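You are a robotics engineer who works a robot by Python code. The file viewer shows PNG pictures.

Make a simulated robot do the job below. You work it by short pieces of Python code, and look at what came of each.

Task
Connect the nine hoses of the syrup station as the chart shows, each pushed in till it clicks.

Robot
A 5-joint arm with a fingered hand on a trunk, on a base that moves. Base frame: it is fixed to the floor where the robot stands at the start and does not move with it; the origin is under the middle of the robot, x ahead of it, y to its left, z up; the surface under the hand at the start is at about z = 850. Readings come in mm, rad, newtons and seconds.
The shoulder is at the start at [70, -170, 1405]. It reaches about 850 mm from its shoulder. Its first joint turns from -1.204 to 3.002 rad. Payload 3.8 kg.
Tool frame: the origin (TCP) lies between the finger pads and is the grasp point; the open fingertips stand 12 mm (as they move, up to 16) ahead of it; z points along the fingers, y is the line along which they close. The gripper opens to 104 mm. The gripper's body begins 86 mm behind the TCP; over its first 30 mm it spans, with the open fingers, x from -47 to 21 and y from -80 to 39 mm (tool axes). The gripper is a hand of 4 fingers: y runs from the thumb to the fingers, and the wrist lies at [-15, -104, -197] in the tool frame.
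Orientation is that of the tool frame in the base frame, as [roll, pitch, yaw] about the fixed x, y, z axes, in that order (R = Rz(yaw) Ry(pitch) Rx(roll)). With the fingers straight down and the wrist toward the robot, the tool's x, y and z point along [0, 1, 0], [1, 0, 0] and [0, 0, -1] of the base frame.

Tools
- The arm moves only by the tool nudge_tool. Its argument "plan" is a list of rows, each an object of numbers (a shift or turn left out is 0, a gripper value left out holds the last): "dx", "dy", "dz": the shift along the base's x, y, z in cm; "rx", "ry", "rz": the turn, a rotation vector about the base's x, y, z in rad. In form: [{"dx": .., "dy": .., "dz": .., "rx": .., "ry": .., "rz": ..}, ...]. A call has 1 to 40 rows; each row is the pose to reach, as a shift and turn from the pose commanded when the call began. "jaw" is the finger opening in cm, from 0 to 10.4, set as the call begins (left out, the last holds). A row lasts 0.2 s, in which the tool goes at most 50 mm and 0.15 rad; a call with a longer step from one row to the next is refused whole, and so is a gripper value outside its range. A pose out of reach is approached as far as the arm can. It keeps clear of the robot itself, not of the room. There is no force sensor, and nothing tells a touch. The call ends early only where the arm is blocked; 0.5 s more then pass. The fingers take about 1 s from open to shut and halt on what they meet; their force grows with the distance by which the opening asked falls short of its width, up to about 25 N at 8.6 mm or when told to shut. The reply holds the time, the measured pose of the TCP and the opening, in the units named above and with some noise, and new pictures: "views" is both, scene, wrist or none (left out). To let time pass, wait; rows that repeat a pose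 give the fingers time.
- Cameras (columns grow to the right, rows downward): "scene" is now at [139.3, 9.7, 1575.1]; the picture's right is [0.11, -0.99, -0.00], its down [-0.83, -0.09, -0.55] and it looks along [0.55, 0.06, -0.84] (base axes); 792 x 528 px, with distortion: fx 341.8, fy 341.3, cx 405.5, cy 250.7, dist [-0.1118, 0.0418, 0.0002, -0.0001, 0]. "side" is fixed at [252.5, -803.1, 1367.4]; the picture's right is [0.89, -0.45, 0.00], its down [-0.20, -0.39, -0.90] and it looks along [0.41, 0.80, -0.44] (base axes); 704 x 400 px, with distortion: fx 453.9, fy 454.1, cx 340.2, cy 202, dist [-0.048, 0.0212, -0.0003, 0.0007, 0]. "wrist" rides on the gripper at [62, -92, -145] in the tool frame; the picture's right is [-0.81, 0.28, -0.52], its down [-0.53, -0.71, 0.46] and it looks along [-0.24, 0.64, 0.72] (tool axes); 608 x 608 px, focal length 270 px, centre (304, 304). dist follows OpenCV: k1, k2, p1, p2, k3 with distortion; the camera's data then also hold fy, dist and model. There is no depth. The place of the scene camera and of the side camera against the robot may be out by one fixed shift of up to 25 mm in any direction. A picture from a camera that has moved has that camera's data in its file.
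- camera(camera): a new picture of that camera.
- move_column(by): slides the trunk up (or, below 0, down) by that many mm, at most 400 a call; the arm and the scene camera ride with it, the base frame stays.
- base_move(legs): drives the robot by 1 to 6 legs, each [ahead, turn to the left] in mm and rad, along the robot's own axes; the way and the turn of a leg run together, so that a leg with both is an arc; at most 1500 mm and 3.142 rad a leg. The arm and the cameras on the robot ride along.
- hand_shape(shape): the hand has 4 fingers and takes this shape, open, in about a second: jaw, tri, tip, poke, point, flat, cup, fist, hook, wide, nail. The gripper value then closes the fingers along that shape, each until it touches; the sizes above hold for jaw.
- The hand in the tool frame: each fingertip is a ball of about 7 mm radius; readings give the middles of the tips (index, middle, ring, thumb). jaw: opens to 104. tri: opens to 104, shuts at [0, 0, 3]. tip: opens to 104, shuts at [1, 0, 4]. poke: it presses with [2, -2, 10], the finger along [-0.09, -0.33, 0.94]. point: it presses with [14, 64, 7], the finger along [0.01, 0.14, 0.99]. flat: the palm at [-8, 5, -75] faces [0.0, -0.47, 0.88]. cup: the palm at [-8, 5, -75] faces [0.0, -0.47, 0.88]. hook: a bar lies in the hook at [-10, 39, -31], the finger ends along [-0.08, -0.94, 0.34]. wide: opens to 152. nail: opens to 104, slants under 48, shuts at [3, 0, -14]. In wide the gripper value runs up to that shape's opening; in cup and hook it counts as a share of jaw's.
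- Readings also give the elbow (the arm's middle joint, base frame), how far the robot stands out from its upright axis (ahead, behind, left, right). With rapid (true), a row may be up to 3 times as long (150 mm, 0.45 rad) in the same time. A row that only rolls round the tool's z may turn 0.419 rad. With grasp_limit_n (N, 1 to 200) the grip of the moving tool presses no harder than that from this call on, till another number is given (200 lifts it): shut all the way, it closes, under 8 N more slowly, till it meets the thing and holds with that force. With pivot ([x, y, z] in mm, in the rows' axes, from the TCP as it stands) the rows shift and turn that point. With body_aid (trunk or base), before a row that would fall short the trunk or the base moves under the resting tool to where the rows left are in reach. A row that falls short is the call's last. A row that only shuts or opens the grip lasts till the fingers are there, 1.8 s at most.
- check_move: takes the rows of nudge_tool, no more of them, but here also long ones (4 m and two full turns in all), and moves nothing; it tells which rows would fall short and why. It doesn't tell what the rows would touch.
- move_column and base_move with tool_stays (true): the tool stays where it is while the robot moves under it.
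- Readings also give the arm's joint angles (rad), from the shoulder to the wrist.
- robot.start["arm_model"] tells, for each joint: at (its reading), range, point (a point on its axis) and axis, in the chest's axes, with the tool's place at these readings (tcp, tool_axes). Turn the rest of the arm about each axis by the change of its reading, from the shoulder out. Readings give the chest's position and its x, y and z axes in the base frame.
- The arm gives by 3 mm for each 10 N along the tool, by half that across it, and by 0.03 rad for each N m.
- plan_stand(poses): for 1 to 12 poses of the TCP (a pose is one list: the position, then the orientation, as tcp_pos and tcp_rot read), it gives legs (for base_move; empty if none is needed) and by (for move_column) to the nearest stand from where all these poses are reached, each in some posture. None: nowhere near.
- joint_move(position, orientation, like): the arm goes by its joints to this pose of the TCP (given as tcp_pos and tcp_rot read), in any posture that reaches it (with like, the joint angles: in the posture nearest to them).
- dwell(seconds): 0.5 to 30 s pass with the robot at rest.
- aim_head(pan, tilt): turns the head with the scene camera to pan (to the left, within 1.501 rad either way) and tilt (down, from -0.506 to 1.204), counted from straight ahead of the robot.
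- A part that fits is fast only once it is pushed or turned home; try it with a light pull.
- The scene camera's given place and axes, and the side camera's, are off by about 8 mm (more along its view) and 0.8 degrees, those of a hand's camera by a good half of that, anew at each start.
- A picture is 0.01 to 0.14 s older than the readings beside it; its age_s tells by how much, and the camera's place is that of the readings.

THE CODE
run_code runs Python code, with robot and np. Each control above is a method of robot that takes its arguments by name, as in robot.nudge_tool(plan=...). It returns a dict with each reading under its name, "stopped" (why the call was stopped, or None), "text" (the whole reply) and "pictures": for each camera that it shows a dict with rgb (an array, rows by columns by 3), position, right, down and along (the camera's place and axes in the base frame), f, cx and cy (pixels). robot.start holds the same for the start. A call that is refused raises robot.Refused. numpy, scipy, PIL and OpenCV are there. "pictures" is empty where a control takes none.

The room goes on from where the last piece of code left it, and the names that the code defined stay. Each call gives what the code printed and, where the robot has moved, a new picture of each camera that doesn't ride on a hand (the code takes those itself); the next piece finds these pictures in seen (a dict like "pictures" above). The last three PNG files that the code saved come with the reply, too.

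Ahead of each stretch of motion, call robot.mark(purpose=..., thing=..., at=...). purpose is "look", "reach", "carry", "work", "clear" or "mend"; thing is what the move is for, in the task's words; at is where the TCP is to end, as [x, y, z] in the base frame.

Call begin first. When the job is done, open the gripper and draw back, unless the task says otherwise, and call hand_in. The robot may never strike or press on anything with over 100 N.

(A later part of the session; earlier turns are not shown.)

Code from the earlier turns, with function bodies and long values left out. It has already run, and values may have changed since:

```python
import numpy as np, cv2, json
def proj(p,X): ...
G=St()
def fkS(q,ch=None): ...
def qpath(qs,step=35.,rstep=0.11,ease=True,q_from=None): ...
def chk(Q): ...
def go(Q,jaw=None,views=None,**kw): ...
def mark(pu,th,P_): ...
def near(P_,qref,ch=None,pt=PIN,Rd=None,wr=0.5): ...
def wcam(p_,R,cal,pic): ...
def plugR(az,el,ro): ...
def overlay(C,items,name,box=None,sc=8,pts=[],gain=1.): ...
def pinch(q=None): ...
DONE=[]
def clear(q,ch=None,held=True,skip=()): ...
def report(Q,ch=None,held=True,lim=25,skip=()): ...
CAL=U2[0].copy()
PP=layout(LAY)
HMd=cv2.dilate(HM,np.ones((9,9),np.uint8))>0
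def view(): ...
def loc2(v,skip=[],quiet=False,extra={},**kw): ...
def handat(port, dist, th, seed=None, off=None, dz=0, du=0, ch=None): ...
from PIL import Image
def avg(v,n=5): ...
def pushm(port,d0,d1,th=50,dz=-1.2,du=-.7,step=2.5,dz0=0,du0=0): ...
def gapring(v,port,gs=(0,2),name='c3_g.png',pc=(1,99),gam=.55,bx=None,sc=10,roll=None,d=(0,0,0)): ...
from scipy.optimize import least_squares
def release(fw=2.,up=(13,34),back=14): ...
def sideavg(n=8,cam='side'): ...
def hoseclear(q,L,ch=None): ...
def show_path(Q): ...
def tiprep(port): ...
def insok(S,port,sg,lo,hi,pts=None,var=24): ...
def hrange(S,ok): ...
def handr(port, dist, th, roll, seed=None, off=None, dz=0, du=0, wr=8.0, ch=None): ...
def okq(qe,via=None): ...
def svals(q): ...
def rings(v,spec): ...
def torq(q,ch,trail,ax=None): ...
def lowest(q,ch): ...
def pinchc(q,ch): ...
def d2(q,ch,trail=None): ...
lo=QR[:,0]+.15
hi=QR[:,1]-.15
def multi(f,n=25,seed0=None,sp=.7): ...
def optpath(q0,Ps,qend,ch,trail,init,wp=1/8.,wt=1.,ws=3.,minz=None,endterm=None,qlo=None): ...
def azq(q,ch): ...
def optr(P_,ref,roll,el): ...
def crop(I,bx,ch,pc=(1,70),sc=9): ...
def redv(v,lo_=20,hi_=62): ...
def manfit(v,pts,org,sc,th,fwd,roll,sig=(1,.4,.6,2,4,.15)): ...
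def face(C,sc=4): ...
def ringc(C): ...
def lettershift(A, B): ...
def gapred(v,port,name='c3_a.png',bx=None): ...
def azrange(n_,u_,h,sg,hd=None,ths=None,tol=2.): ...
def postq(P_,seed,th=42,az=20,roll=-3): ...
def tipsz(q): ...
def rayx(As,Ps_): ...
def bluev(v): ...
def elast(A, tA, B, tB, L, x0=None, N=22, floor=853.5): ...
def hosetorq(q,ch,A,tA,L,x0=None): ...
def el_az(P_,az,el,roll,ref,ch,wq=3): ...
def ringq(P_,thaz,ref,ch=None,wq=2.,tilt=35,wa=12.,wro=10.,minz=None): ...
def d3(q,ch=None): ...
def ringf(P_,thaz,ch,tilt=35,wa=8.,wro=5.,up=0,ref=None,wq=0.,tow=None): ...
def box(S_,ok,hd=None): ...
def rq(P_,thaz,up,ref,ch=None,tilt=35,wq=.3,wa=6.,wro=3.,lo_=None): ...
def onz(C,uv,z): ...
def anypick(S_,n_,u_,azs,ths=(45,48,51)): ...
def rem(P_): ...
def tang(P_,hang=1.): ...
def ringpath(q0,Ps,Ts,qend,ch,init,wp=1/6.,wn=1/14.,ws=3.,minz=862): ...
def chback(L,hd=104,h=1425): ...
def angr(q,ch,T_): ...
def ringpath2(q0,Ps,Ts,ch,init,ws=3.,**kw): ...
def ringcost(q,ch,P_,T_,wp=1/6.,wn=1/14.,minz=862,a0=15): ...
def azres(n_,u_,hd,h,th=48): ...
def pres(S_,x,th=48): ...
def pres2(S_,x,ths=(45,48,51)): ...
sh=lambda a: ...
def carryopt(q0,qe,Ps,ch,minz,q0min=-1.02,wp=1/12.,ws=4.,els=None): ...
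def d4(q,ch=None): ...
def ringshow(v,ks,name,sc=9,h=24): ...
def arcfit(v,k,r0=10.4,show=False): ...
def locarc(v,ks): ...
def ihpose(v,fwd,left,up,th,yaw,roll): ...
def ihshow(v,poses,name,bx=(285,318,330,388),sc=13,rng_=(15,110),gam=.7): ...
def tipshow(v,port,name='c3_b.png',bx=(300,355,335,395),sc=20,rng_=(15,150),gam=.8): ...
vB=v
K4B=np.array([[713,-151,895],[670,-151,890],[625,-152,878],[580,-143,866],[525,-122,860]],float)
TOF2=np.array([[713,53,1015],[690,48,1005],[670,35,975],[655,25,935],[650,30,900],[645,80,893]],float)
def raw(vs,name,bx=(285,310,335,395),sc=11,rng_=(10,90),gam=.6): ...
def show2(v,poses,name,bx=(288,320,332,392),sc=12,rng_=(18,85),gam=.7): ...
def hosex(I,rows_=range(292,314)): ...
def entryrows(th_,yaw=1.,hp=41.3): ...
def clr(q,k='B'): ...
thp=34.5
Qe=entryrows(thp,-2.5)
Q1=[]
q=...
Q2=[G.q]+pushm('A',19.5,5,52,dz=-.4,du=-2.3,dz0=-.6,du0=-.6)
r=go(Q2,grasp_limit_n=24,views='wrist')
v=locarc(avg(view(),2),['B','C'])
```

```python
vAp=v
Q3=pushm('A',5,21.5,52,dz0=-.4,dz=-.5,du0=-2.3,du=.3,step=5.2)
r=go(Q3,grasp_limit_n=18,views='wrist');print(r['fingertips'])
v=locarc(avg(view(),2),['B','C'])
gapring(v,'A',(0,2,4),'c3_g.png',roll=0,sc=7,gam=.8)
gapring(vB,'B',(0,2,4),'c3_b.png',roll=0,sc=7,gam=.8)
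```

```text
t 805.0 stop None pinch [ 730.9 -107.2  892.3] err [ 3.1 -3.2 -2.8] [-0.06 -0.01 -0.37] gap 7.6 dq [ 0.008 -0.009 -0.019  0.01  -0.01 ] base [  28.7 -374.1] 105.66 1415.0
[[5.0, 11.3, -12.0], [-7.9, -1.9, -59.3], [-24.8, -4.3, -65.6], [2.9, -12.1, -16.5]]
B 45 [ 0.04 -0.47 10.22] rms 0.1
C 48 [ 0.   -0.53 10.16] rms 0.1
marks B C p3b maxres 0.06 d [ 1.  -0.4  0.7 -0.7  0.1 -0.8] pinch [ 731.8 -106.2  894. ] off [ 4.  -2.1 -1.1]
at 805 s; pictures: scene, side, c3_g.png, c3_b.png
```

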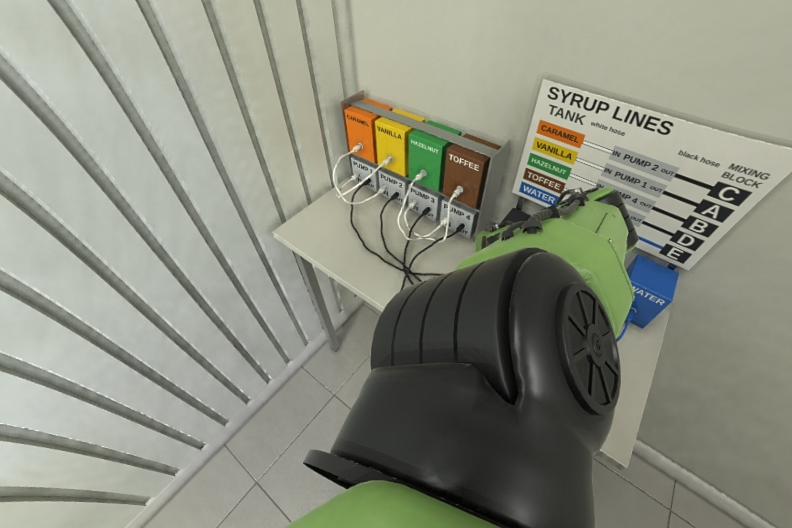

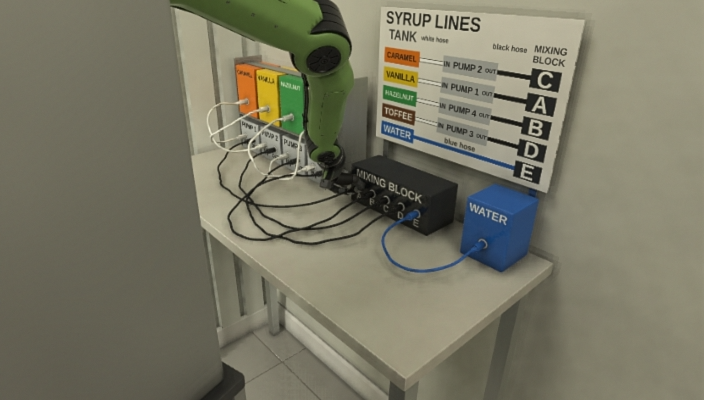

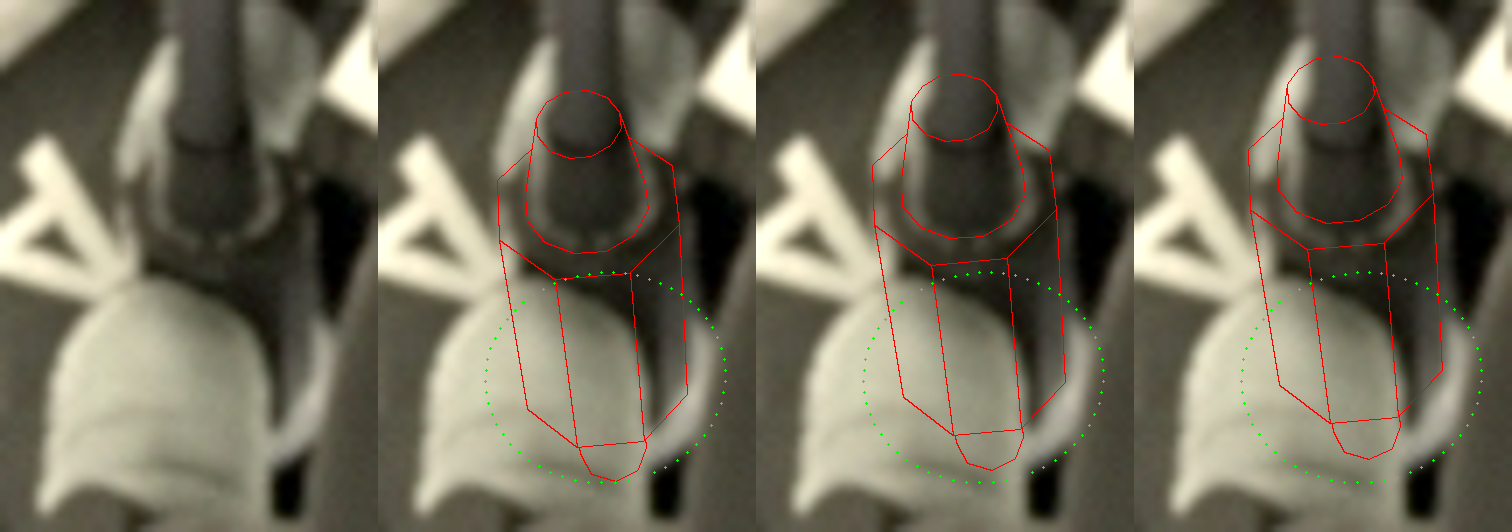

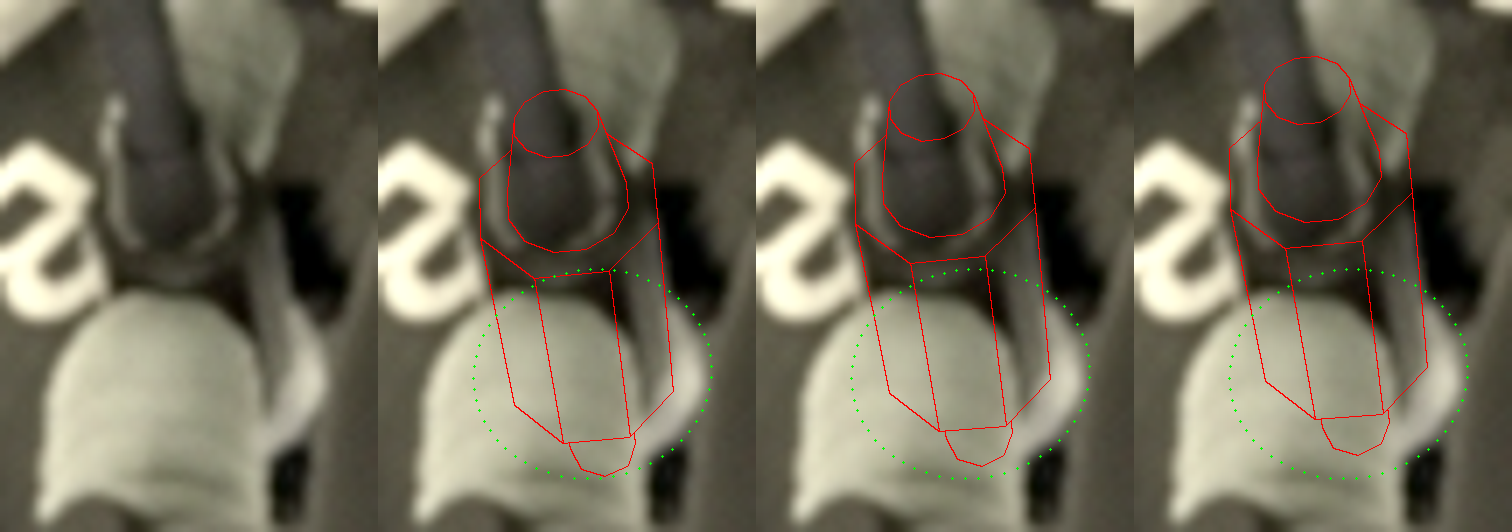

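```python
DONE.append('A')
P0=pinch(G.q);qu=near(P0+[4,.8,.8],G.q,wr=2);G_q=G.q
Qr=release(fw=4,up=(13,32),back=16);Qr[0]=Qr[1]=qu
c,qf=multi(ringf(np.array((440,-30,1040.)),178,G.ch,up=12,wro=8,wa=10,tilt=30),n=6,seed0=np.array([-.4,.7,1.8,-1.7,1.9]),sp=.4)[0];print(c,d3(qf))
for P_,az,up in [((440,-30,1040),178,12),((430,0,1010),185,15),((450,-20,1020),170,20),((400,20,1010),170,15)]:
    c,q=multi(ringf(np.array(P_,float),az,G.ch,up=up,wro=8,wa=10,tilt=35),n=5,seed0=np.array([-.4,.7,1.8,-1.7,1.9]),sp=.4)[0]
    Cw=wcam(*fkS(q),CAL,v['p']);uv=proj(Cw,[PP[k] for k in PP]).round().astype(int)
    vis=[k for k,u_ in zip(PP,uv) if 5<u_.min() and u_.max()<603 and not HMd[u_[1],u_[0]]]
    print(round(c,2),d3(q),len(vis),[k for k in PP if k not in vis])
```

```text
4.847904575620621 q [-0.84  1.13  2.3  -1.85  2.85] pinch [ 439.  -30. 1039.] thumb az 170 up -12 tilt 28 (toward 57) low 1026 sv 64
4.85 q [-0.84  1.13  2.3  -1.85  2.85] pinch [ 439.  -30. 1039.] thumb az 170 up -12 tilt 28 (toward 57) low 1026 sv 64 12 ['A', 'B', 'C', 'D', 'E', 'W']
3.21 q [-0.86  1.17  2.21 -1.56  2.85] pinch [ 430.    0. 1009.] thumb az 179 up -4 tilt 26 (toward 80) low 1000 sv 50 12 ['A', 'B', 'C', 'D', 'E', 'W']
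6.82 q [-0.75  1.04  2.2  -1.81  2.85] pinch [ 449.  -20. 1019.] thumb az 164 up -9 tilt 29 (toward 58) low 1007 sv 75 11 ['car', 'A', 'B', 'C', 'D', 'E', 'W']
0.95 q [-0.65  0.96  2.21 -1.65  2.85] pinch [ 400.   20. 1010.] thumb az 167 up 4 tilt 33 (toward 84) low 1000 sv 72 17 ['W']
at 805 s; pictures: none, as the robot has not moved
```

```python
best=[]
for P_ in [(560,-60,1000),(540,-20,990),(520,20,990),(580,-40,1010)]:
    for ref in ([-.6,1.,1.5,-1.3,.9],[-.4,.9,1.5,-1.6,1.2],[-.2,.8,1.3,-1.7,1.3]):
        ref=np.array(ref);f=lambda q:np.r_[(pinch(q)-P_)/5,(q-ref)*3,max(0,45-svals(q))/4]
        q=least_squares(f,ref,bounds=(lo,hi)).x
        Cw=wcam(*fkS(q),CAL,v['p']);uv=proj(Cw,[PP[k] for k in PP]).round().astype(int)
        vis=[k for k,u_ in zip(PP,uv) if 5<u_.min() and u_.max()<603 and not HMd[u_[1],u_[0]]]
        print(d3(q),len(vis),[k for k in PP if k not in vis],min(int(d.min()) for d in clear(q,None,False).values()),hoseclear(q,TOF2)[0])
```

```text
q [-0.71  1.1   1.85 -1.68  0.84] pinch [560. -60. 999.] thumb az -121 up 10 tilt 65 (toward -36) low 989 sv 87 16 ['tof', 'W'] 134 105
q [-0.56  1.02  1.76 -1.86  1.13] pinch [560. -60. 999.] thumb az -141 up -4 tilt 56 (toward -48) low 989 sv 107 12 ['1in', '1out', 'car', '2in', '2out', 'van'] 124 99
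q [-0.56  1.02  1.76 -1.86  1.15] pinch [561. -59. 999.] thumb az -142 up -5 tilt 55 (toward -48) low 988 sv 107 12 ['1in', '1out', 'car', '2in', '2out', 'van'] 123 99
q [-0.65  1.09  1.85 -1.57  0.86] pinch [540. -20. 990.] thumb az -116 up 8 tilt 56 (toward -31) low 980 sv 79 15 ['haz', 'tof', 'W'] 130 109
q [-0.42  0.96  1.72 -1.84  1.16] pinch [540. -20. 990.] thumb az -145 up -6 tilt 47 (toward -49) low 979 sv 110 9 ['1in', '1out', 'car', '2in', 'van', 'B', 'C', 'D', 'E'] 127 102
q [-0.4   0.95  1.7  -1.86  1.2 ] pinch [540. -20. 989.] thumb az -148 up -7 tilt 46 (toward -50) low 978 sv 112 9 ['1in', '1out', 'car', '2in', 'van', 'B', 'C', 'D', 'E'] 125 101
q [-0.59  1.09  1.86 -1.47  0.87] pinch [520.  20. 990.] thumb az -111 up 4 tilt 49 (toward -25) low 980 sv 73 11 ['van', 'haz', '4in', '4out', 'tof', 'E', 'W'] 130 130
q [-0.36  0.95  1.74 -1.76  1.18] pinch [520.  20. 990.] thumb az -142 up -7 tilt 39 (toward -44) low 979 sv 106 11 ['1in', 'car', 'tof', 'A', 'B', 'C', 'D'] 129 119
q [-0.27  0.9   1.67 -1.86  1.23] pinch [520.  20. 989.] thumb az -152 up -8 tilt 38 (toward -52) low 978 sv 114 9 ['1in', '1out', 'car', 'tof', 'A', 'B', 'C', 'D', 'E'] 128 116
q [-0.68  1.13  1.78 -1.65  0.84] pinch [ 580.  -40. 1010.] thumb az -122 up 7 tilt 65 (toward -35) low 1000 sv 86 16 ['tof', 'W'] 110 85
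q [-0.48  1.03  1.66 -1.86  1.15] pinch [ 580.  -40. 1010.] thumb az -145 up -8 tilt 55 (toward -49) low 997 sv 110 12 ['1in', '1out', 'car', '2in', '2out', 'van'] 97 82
q [-0.48  1.03  1.66 -1.86  1.17] pinch [ 581.  -39. 1009.] thumb az -146 up -9 tilt 54 (toward -49) low 996 sv 110 12 ['1in', '1out', 'car', '2in', '2out', 'van'] 97 82
at 805 s; pictures: none, as the robot has not moved
```

```python
ref=np.array([-.6,1.,1.5,-1.3,.9]);Pf=np.array([560,-60,1000.])
qf=least_squares(lambda q:np.r_[(pinch(q)-Pf)/5,(q-ref)*3,max(0,45-svals(q))/4],ref,bounds=(lo,hi)).x
l_=lo.copy();l_[0]=-.99
def nq(P_,ref): return least_squares(lambda q:np.r_[(pinch(q)-P_)/3,(q-ref)*4],np.clip(ref,l_+.01,hi-.01),bounds=(l_,hi)).x
qr1=Qr[2];qr2=nq(pinch(Qr[-1]),Qr[-1]);qv=nq(np.array([650,-85,965.]),qr2*.55+qf*.45)
Qa=[qu,qu,qr1,qr2];Qb=list(qpath([qv,qf],step=32,rstep=.11,q_from=qr2,ease=False))
Qb=Qb[:-1]+[Qb[-2]*.35+Qb[-1]*.65,Qb[-1]]
for q in Qa+Qb: print(d3(q),clr(q),[hoseclear(q,L_)[0] for L_ in (K4B,TOF2)])
print(chk(Qa+Qb));report(Qa[2:]+Qb,held=False)
if 'every' in chk(Qa+Qb):
    mark('clear','PUMP 1 OUT hose at A',fkS(qf)[0])
    r=go(Qa,jaw=1.95,grasp_limit_n=200)
    r=go(Qb,jaw=6.,views='wrist')
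    v=avg(view(),5);Image.fromarray(v['p']['rgb']).resize((1216,1216),Image.BICUBIC).save('c3_w.png')
    Cs=sideavg(6);Cc=sideavg(6,'scene')
    Image.fromarray(Cs['rgb']).crop((180,40,580,300)).resize((1600,1040),Image.BICUBIC).save('c3_side.png')
    Image.fromarray(Cc['rgb']).crop((280,70,700,360)).resize((1680,1160),Image.BICUBIC).save('c3_scene.png')
```

```text
q [-0.81  1.06  1.04 -0.37  0.51] pinch [ 732. -103.  896.] thumb az -88 up 26 tilt 56 (toward -18) low 878 sv 70 (8.1, 'tip2') [18, 72]
q [-0.81  1.06  1.04 -0.37  0.51] pinch [ 732. -103.  896.] thumb az -88 up 26 tilt 56 (toward -18) low 878 sv 70 (8.1, 'tip2') [18, 72]
q [-0.87  1.11  1.11 -0.4   0.58] pinch [728. -99. 907.] thumb az -88 up 26 tilt 56 (toward -18) low 889 sv 68 (19.7, 'tip2') [27, 67]
q [-0.99  1.19  1.28 -0.62  0.77] pinch [712. -97. 928.] thumb az -95 up 25 tilt 58 (toward -21) low 911 sv 57 (40.4, 'tip2') [43, 62]
q [-0.99  1.19  1.35 -0.76  0.77] pinch [701. -97. 933.] thumb az -98 up 25 tilt 61 (toward -23) low 916 sv 54 (47.0, 'tip2') [50, 60]
q [-0.97  1.19  1.42 -0.89  0.77] pinch [688. -95. 941.] thumb az -101 up 24 tilt 64 (toward -24) low 923 sv 54 (57.1, 'tip2') [59, 57]
q [-0.96  1.19  1.49 -1.03  0.78] pinch [673. -91. 950.] thumb az -105 up 23 tilt 66 (toward -25) low 932 sv 56 (71.2, 'ttip') [69, 52]
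q [-0.93  1.19  1.56 -1.16  0.78] pinch [657. -87. 960.] thumb az -108 up 21 tilt 68 (toward -27) low 942 sv 59 (87.9, 'ttip') [83, 50]
q [-0.9   1.18  1.64 -1.3   0.79] pinch [638. -82. 972.] thumb az -111 up 19 tilt 69 (toward -29) low 954 sv 64 (107.5, 'ttip') [99, 55]
q [-0.85  1.16  1.71 -1.43  0.8 ] pinch [615. -76. 981.] thumb az -114 up 16 tilt 69 (toward -31) low 966 sv 72 (130.6, 'ttip') [115, 66]
q [-0.78  1.13  1.78 -1.56  0.82] pinch [588. -68. 990.] thumb az -118 up 13 tilt 67 (toward -34) low 977 sv 80 (156.5, 'itip') [129, 84]
q [-0.74  1.11  1.82 -1.64  0.83] pinch [570. -63. 996.] thumb az -120 up 11 tilt 65 (toward -35) low 984 sv 85 (174.0, 'itip') [136, 97]
q [-0.71  1.1   1.85 -1.68  0.84] pinch [560. -60. 999.] thumb az -121 up 10 tilt 65 (toward -36) low 989 sv 87 (183.6, 'itip') [139, 105]
every row is in reach
clear A/itip:4@0 A/ttip:4@0 block/rdip:13@0 block/ttip:13@0 block/itip:14@0 block/tip2:14@0 block/rpip:17@0 block/idip:18@0 A/idip:18@0 block/mdip:19@0 B/tip2:20@0 block/mpip:21@0 | margin 0.16
t 806.4 stop None pinch [712.1 -98.2 928. ] err [ 0.2 -1.2  0.2] [-0.06  0.03 -0.33] gap 20.1 dq [ 0.007 -0.01  -0.005 -0.002 -0.009] base [  28.7 -374.1] 105.66 1415.0
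t 808.9 stop None pinch [ 560.   -60.6 1000.4] err [-0.4 -1.   1. ] [ 0.1   0.03 -0.45] gap 59.9 dq [-0.006 -0.001 -0.    -0.002  0.008] base [  28.7 -374.1] 105.66 1415.0
at 809 s; pictures: scene, side, c3_w.png, c3_side.png, c3_scene.png
```

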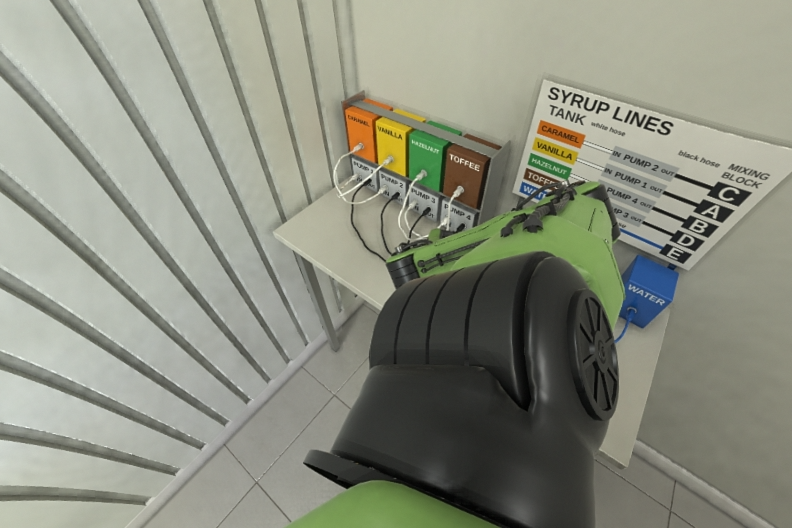

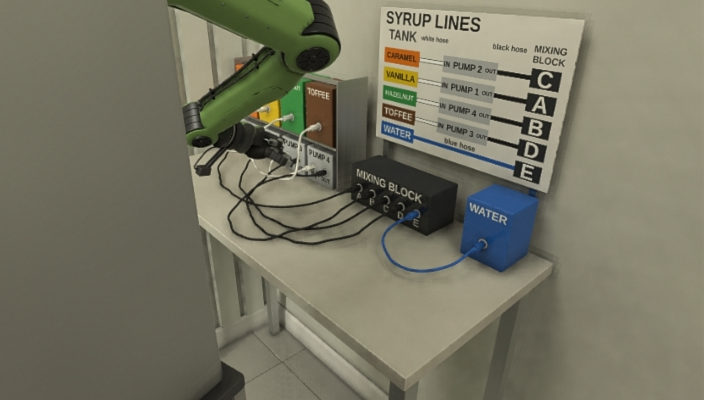

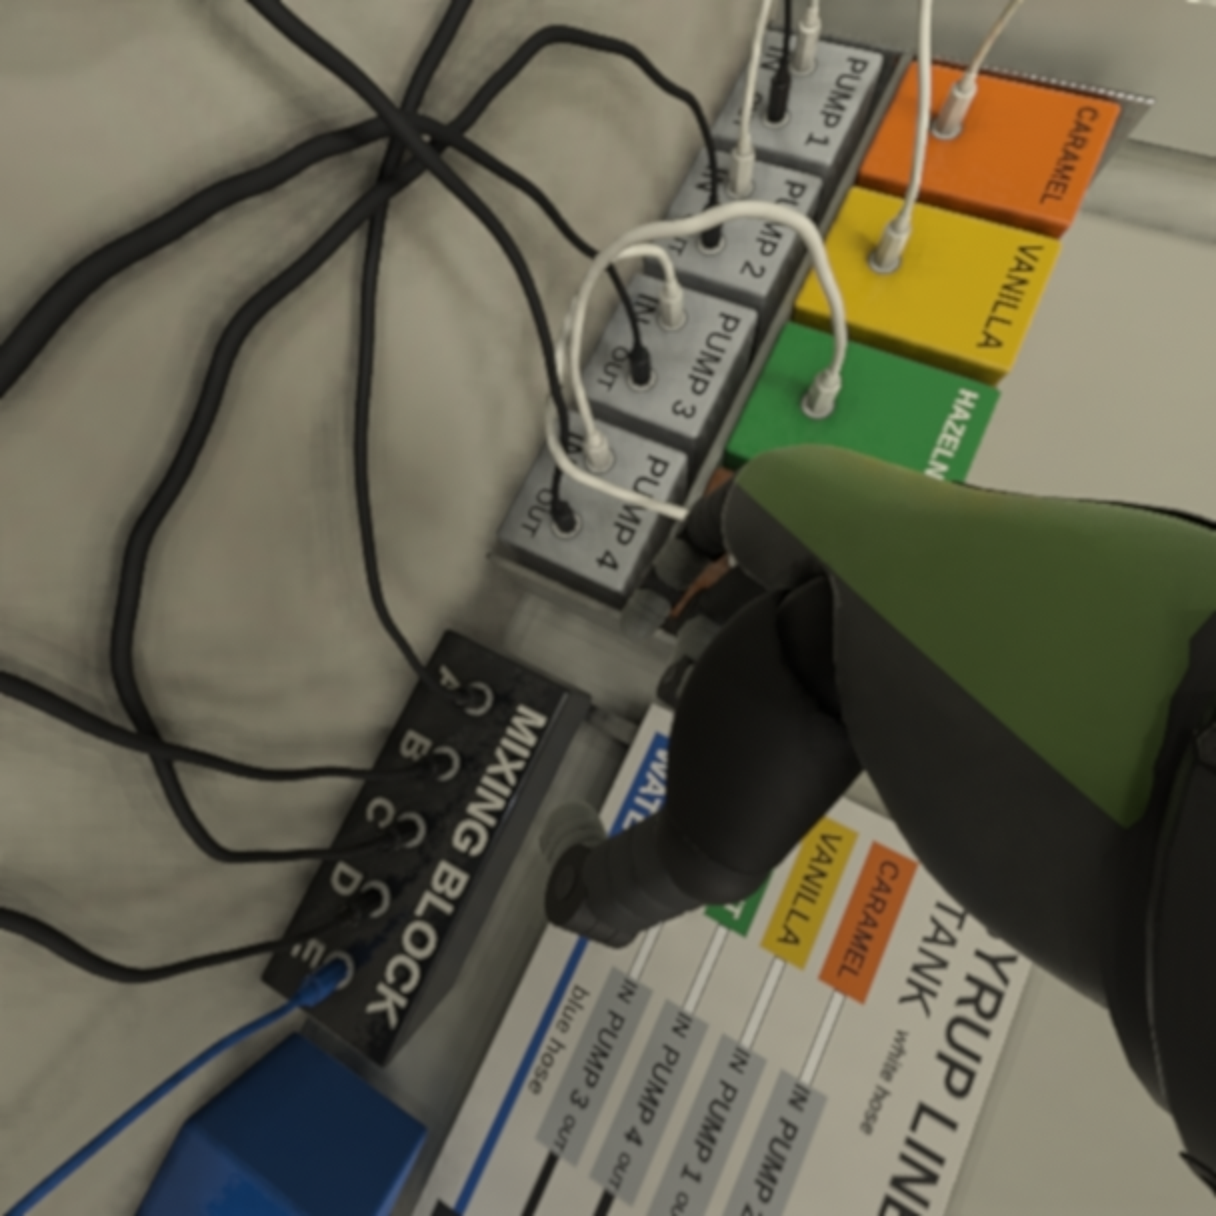

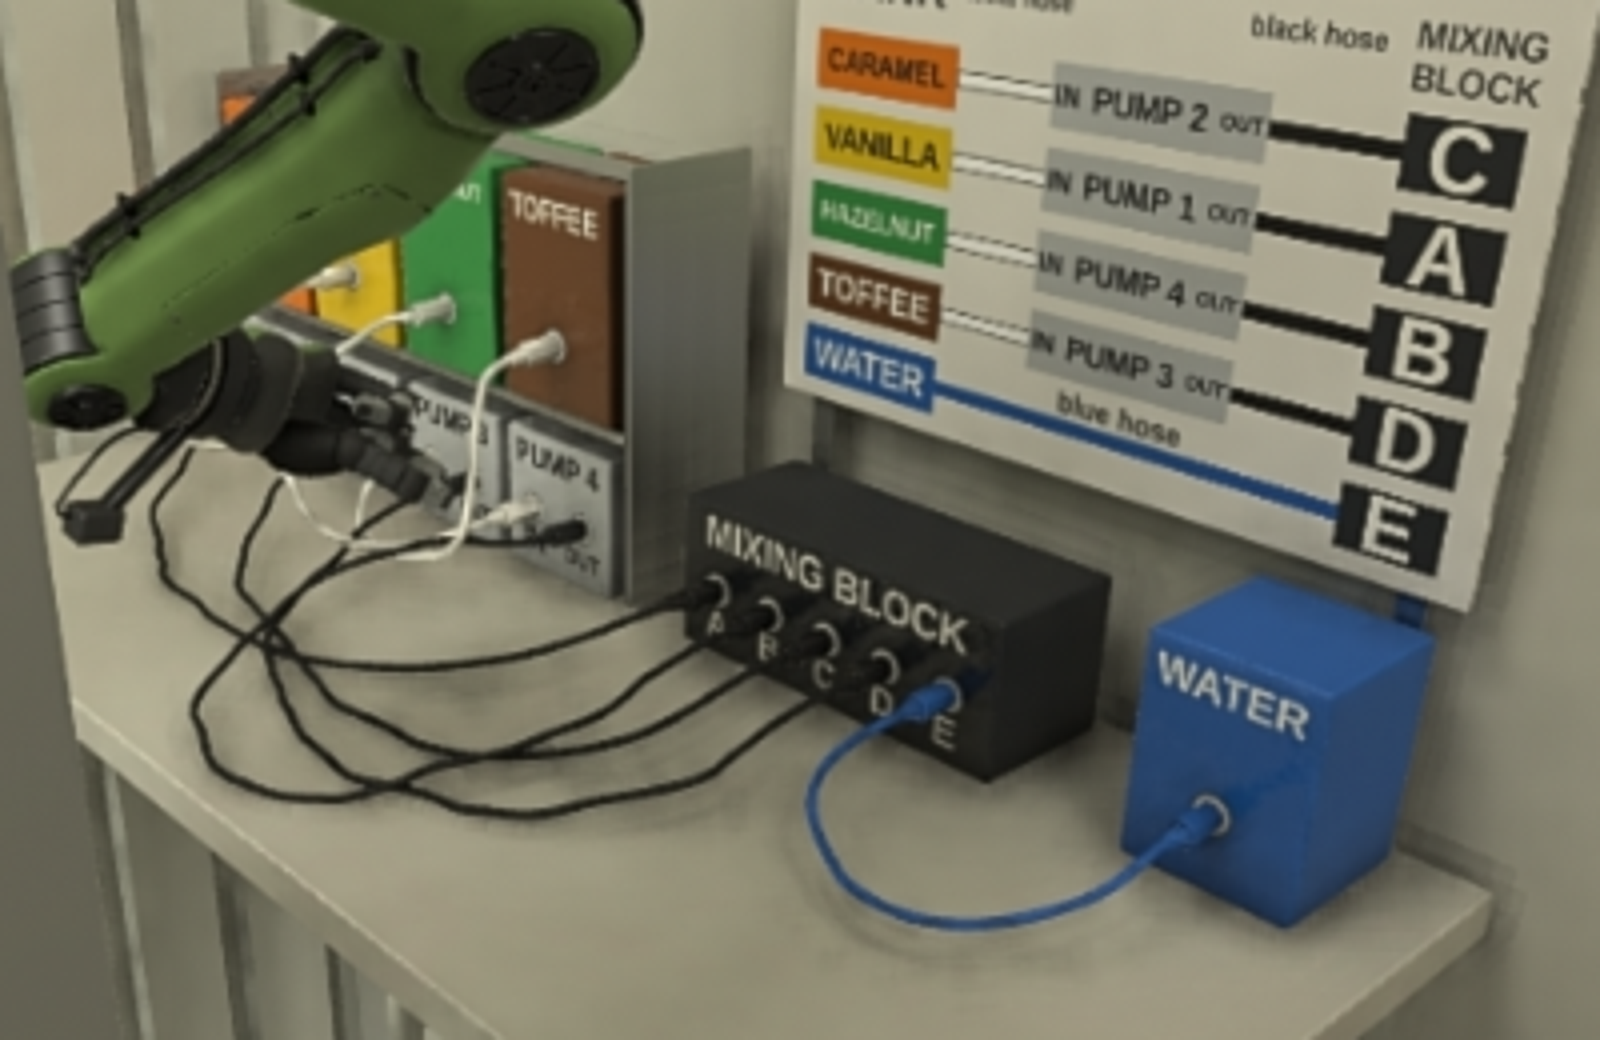

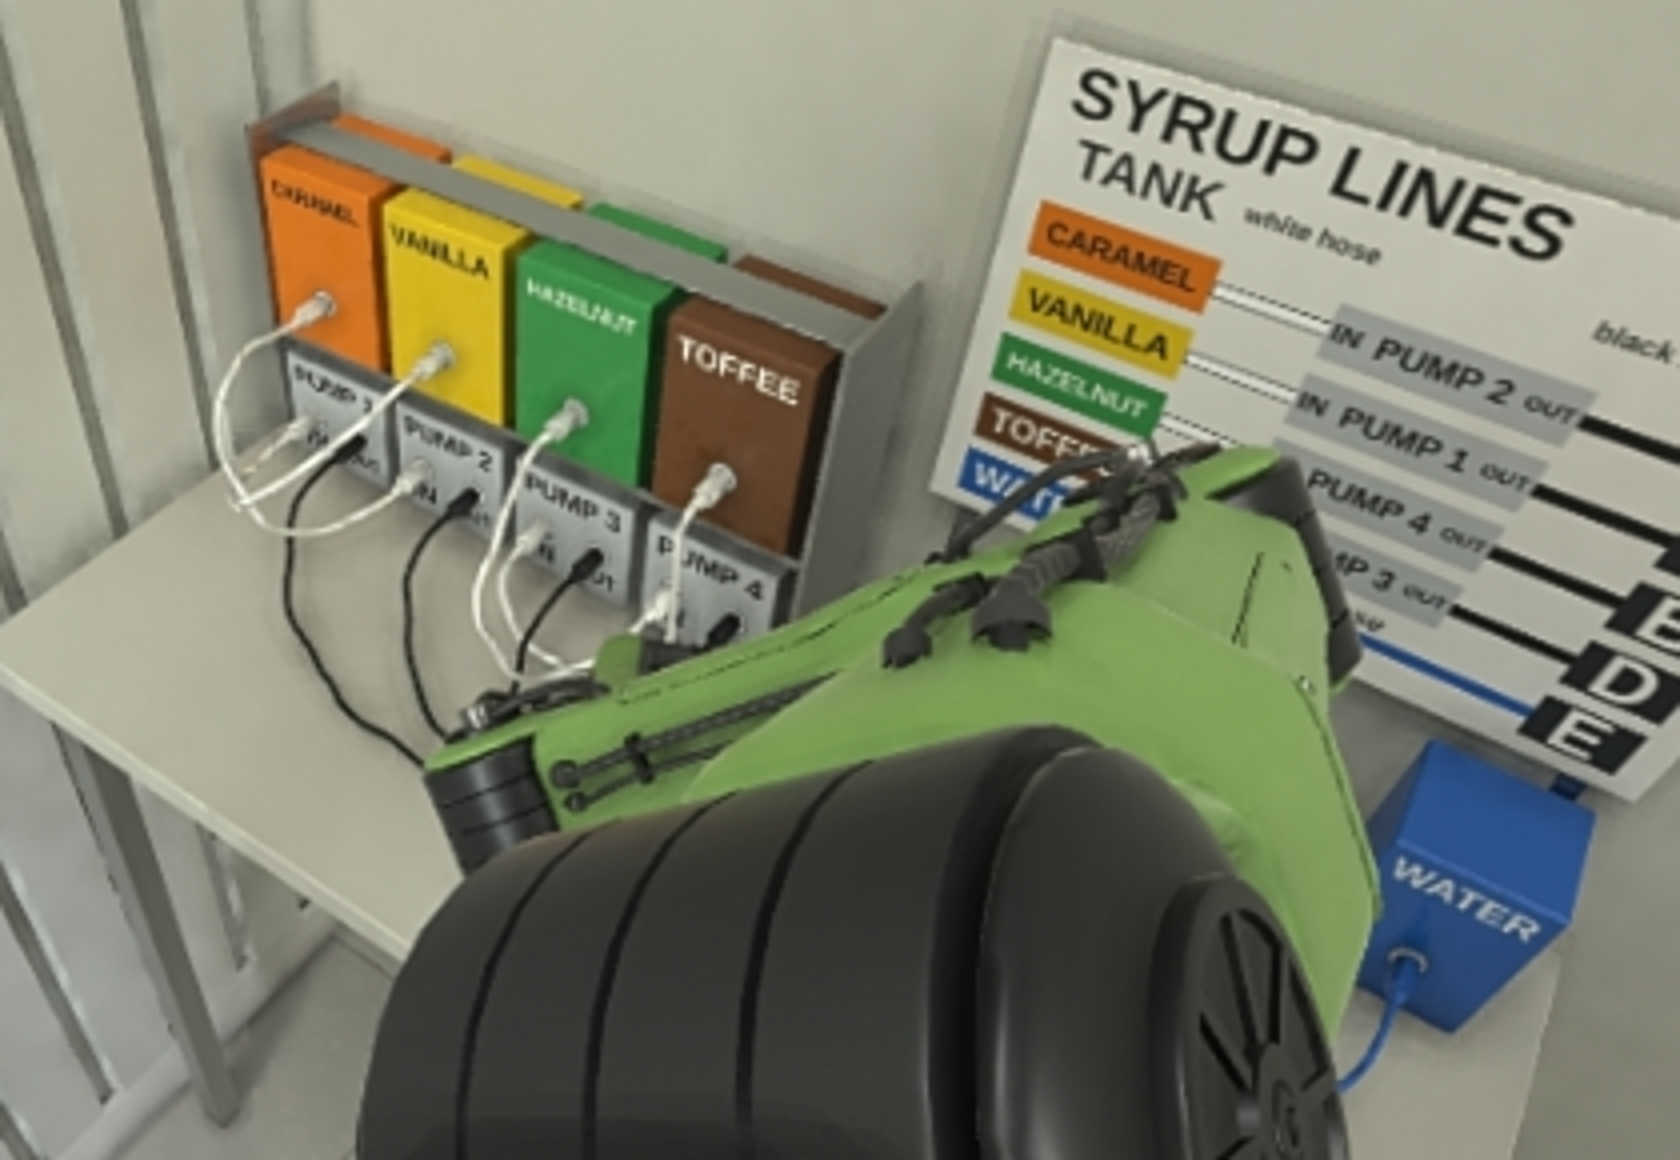

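```python
v['obs']={};loc2(v);Cw=v['C'];Cw['rgb']=v['p']['rgb']
def tile(C,k,h,sc):
    uv=proj(C,PP[k]-[14,0,0])[0].round().astype(int);bx=(uv[0]-h,uv[1]-h,uv[0]+h,uv[1]+h)
    im=overlay(C,[(PP[k]-[13.5,0,0],plugR(0,0,0))],None,box=bx,sc=sc,gain=1.5).copy();cv2.putText(im,k,(3,14),0,.5,(0,255,0),1);return im
ks=[k for k in PP if k not in('tof','W')]
T_=[tile(Cw,k,22,5) for k in ks]
Image.fromarray(np.vstack([np.hstack(T_[i:i+4]) for i in range(0,16,4)])).save('c3_a.png')
Image.fromarray(np.vstack([np.hstack([tile(Cs,k,16,11) for k in ('tof','W')]),np.hstack([tile(Cs,k,16,11) for k in ('4out','A')])])).save('c3_b.png')
print(G.r['finger_gap'])
```

```text
marks p3b p4a p4b m0 m1 m2 m3 lB lC lD maxres 0.12 d [ 0.6  0.1  1.1  0.6 -1.   0.2] pinch [ 560.8  -60.1 1000.8] off [ 0.5 -0.4  1.4]
59.9
at 809 s; pictures: c3_a.png, c3_b.png
```

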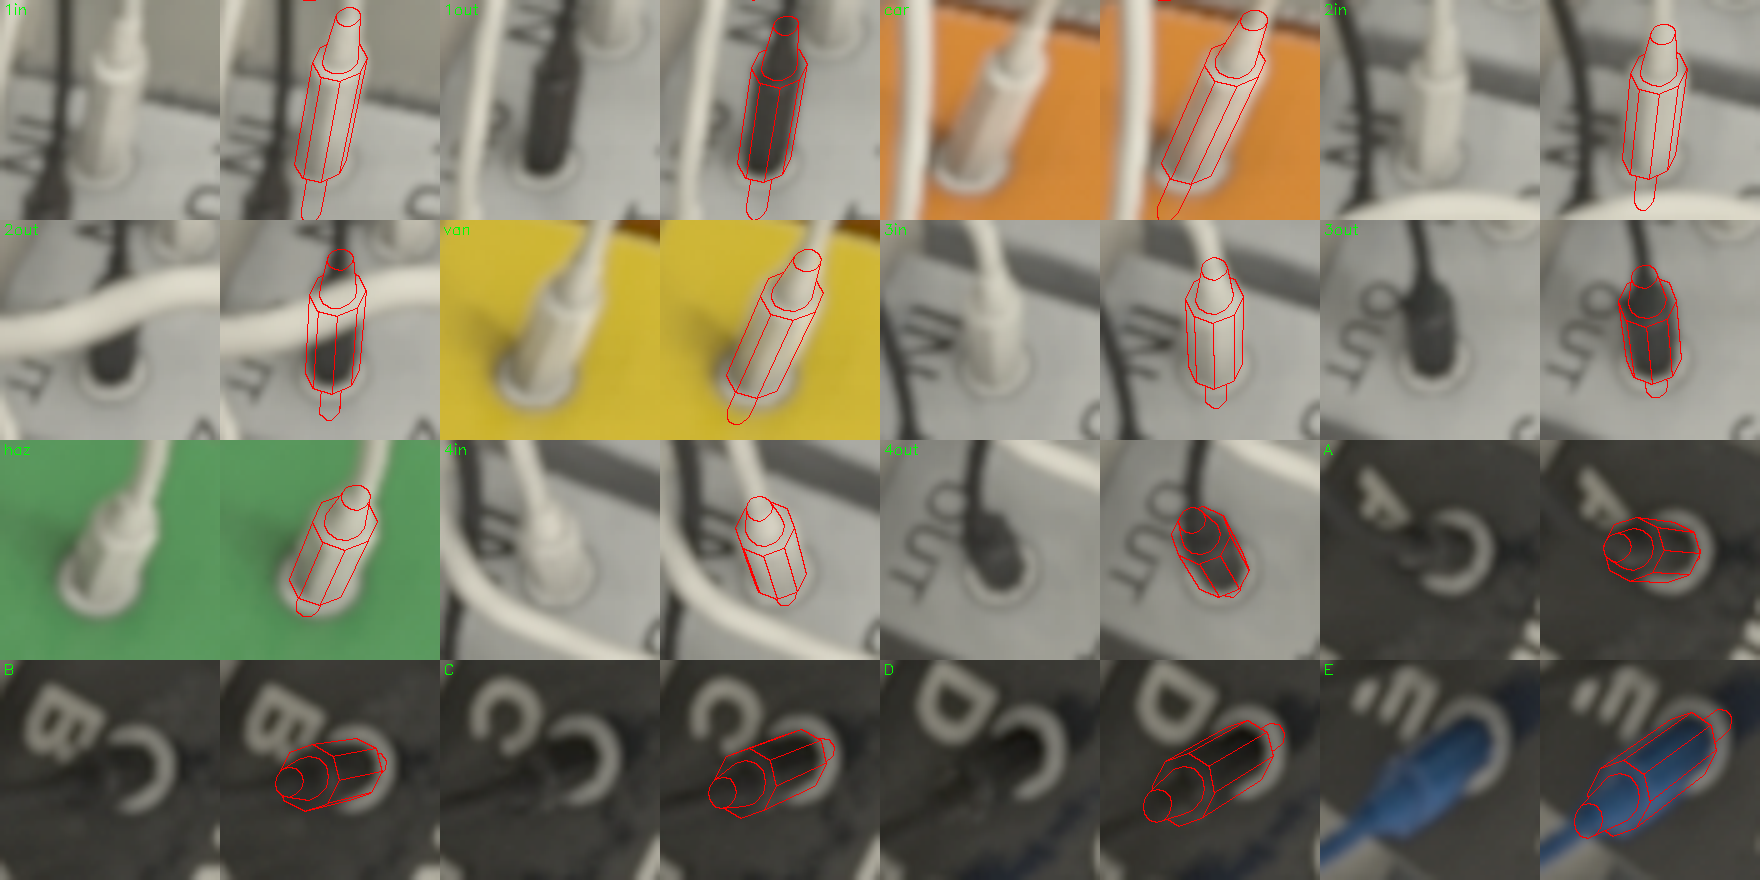

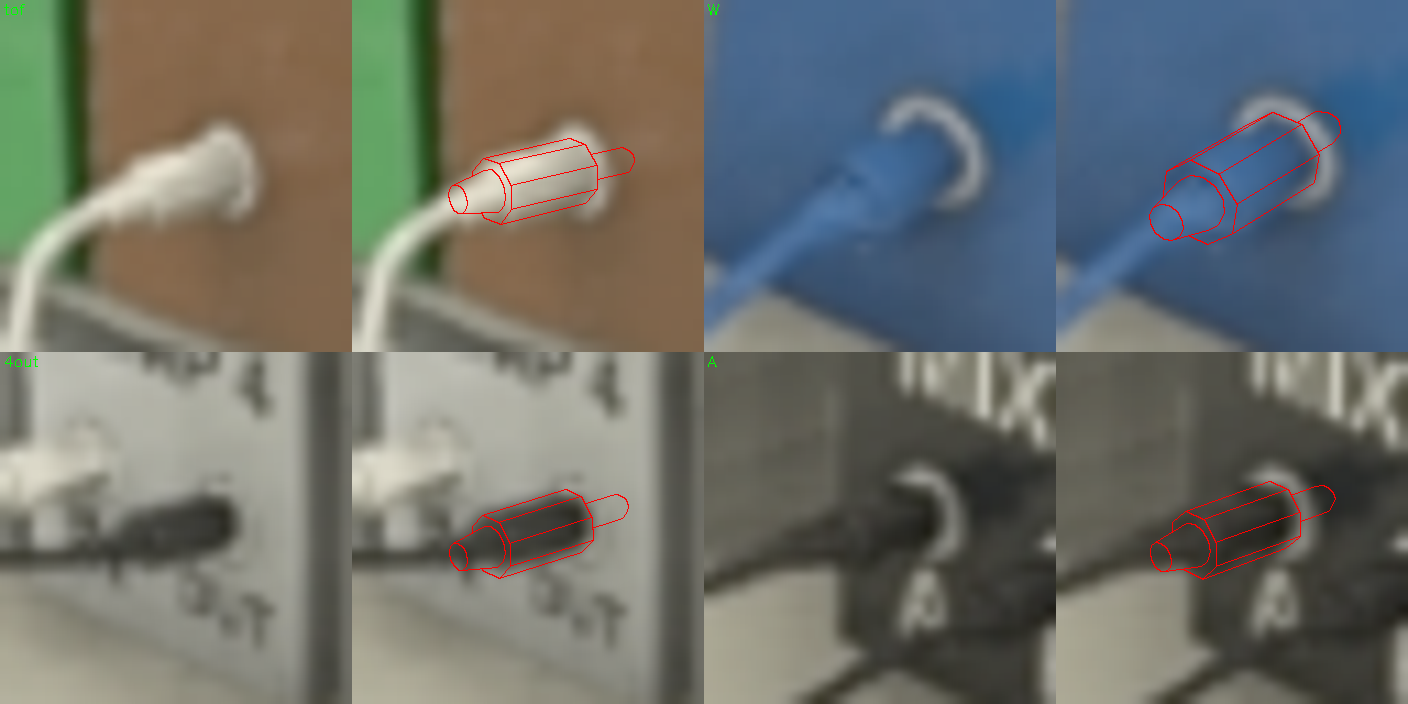

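Request:
hand_in()

```text
Handed in.
```

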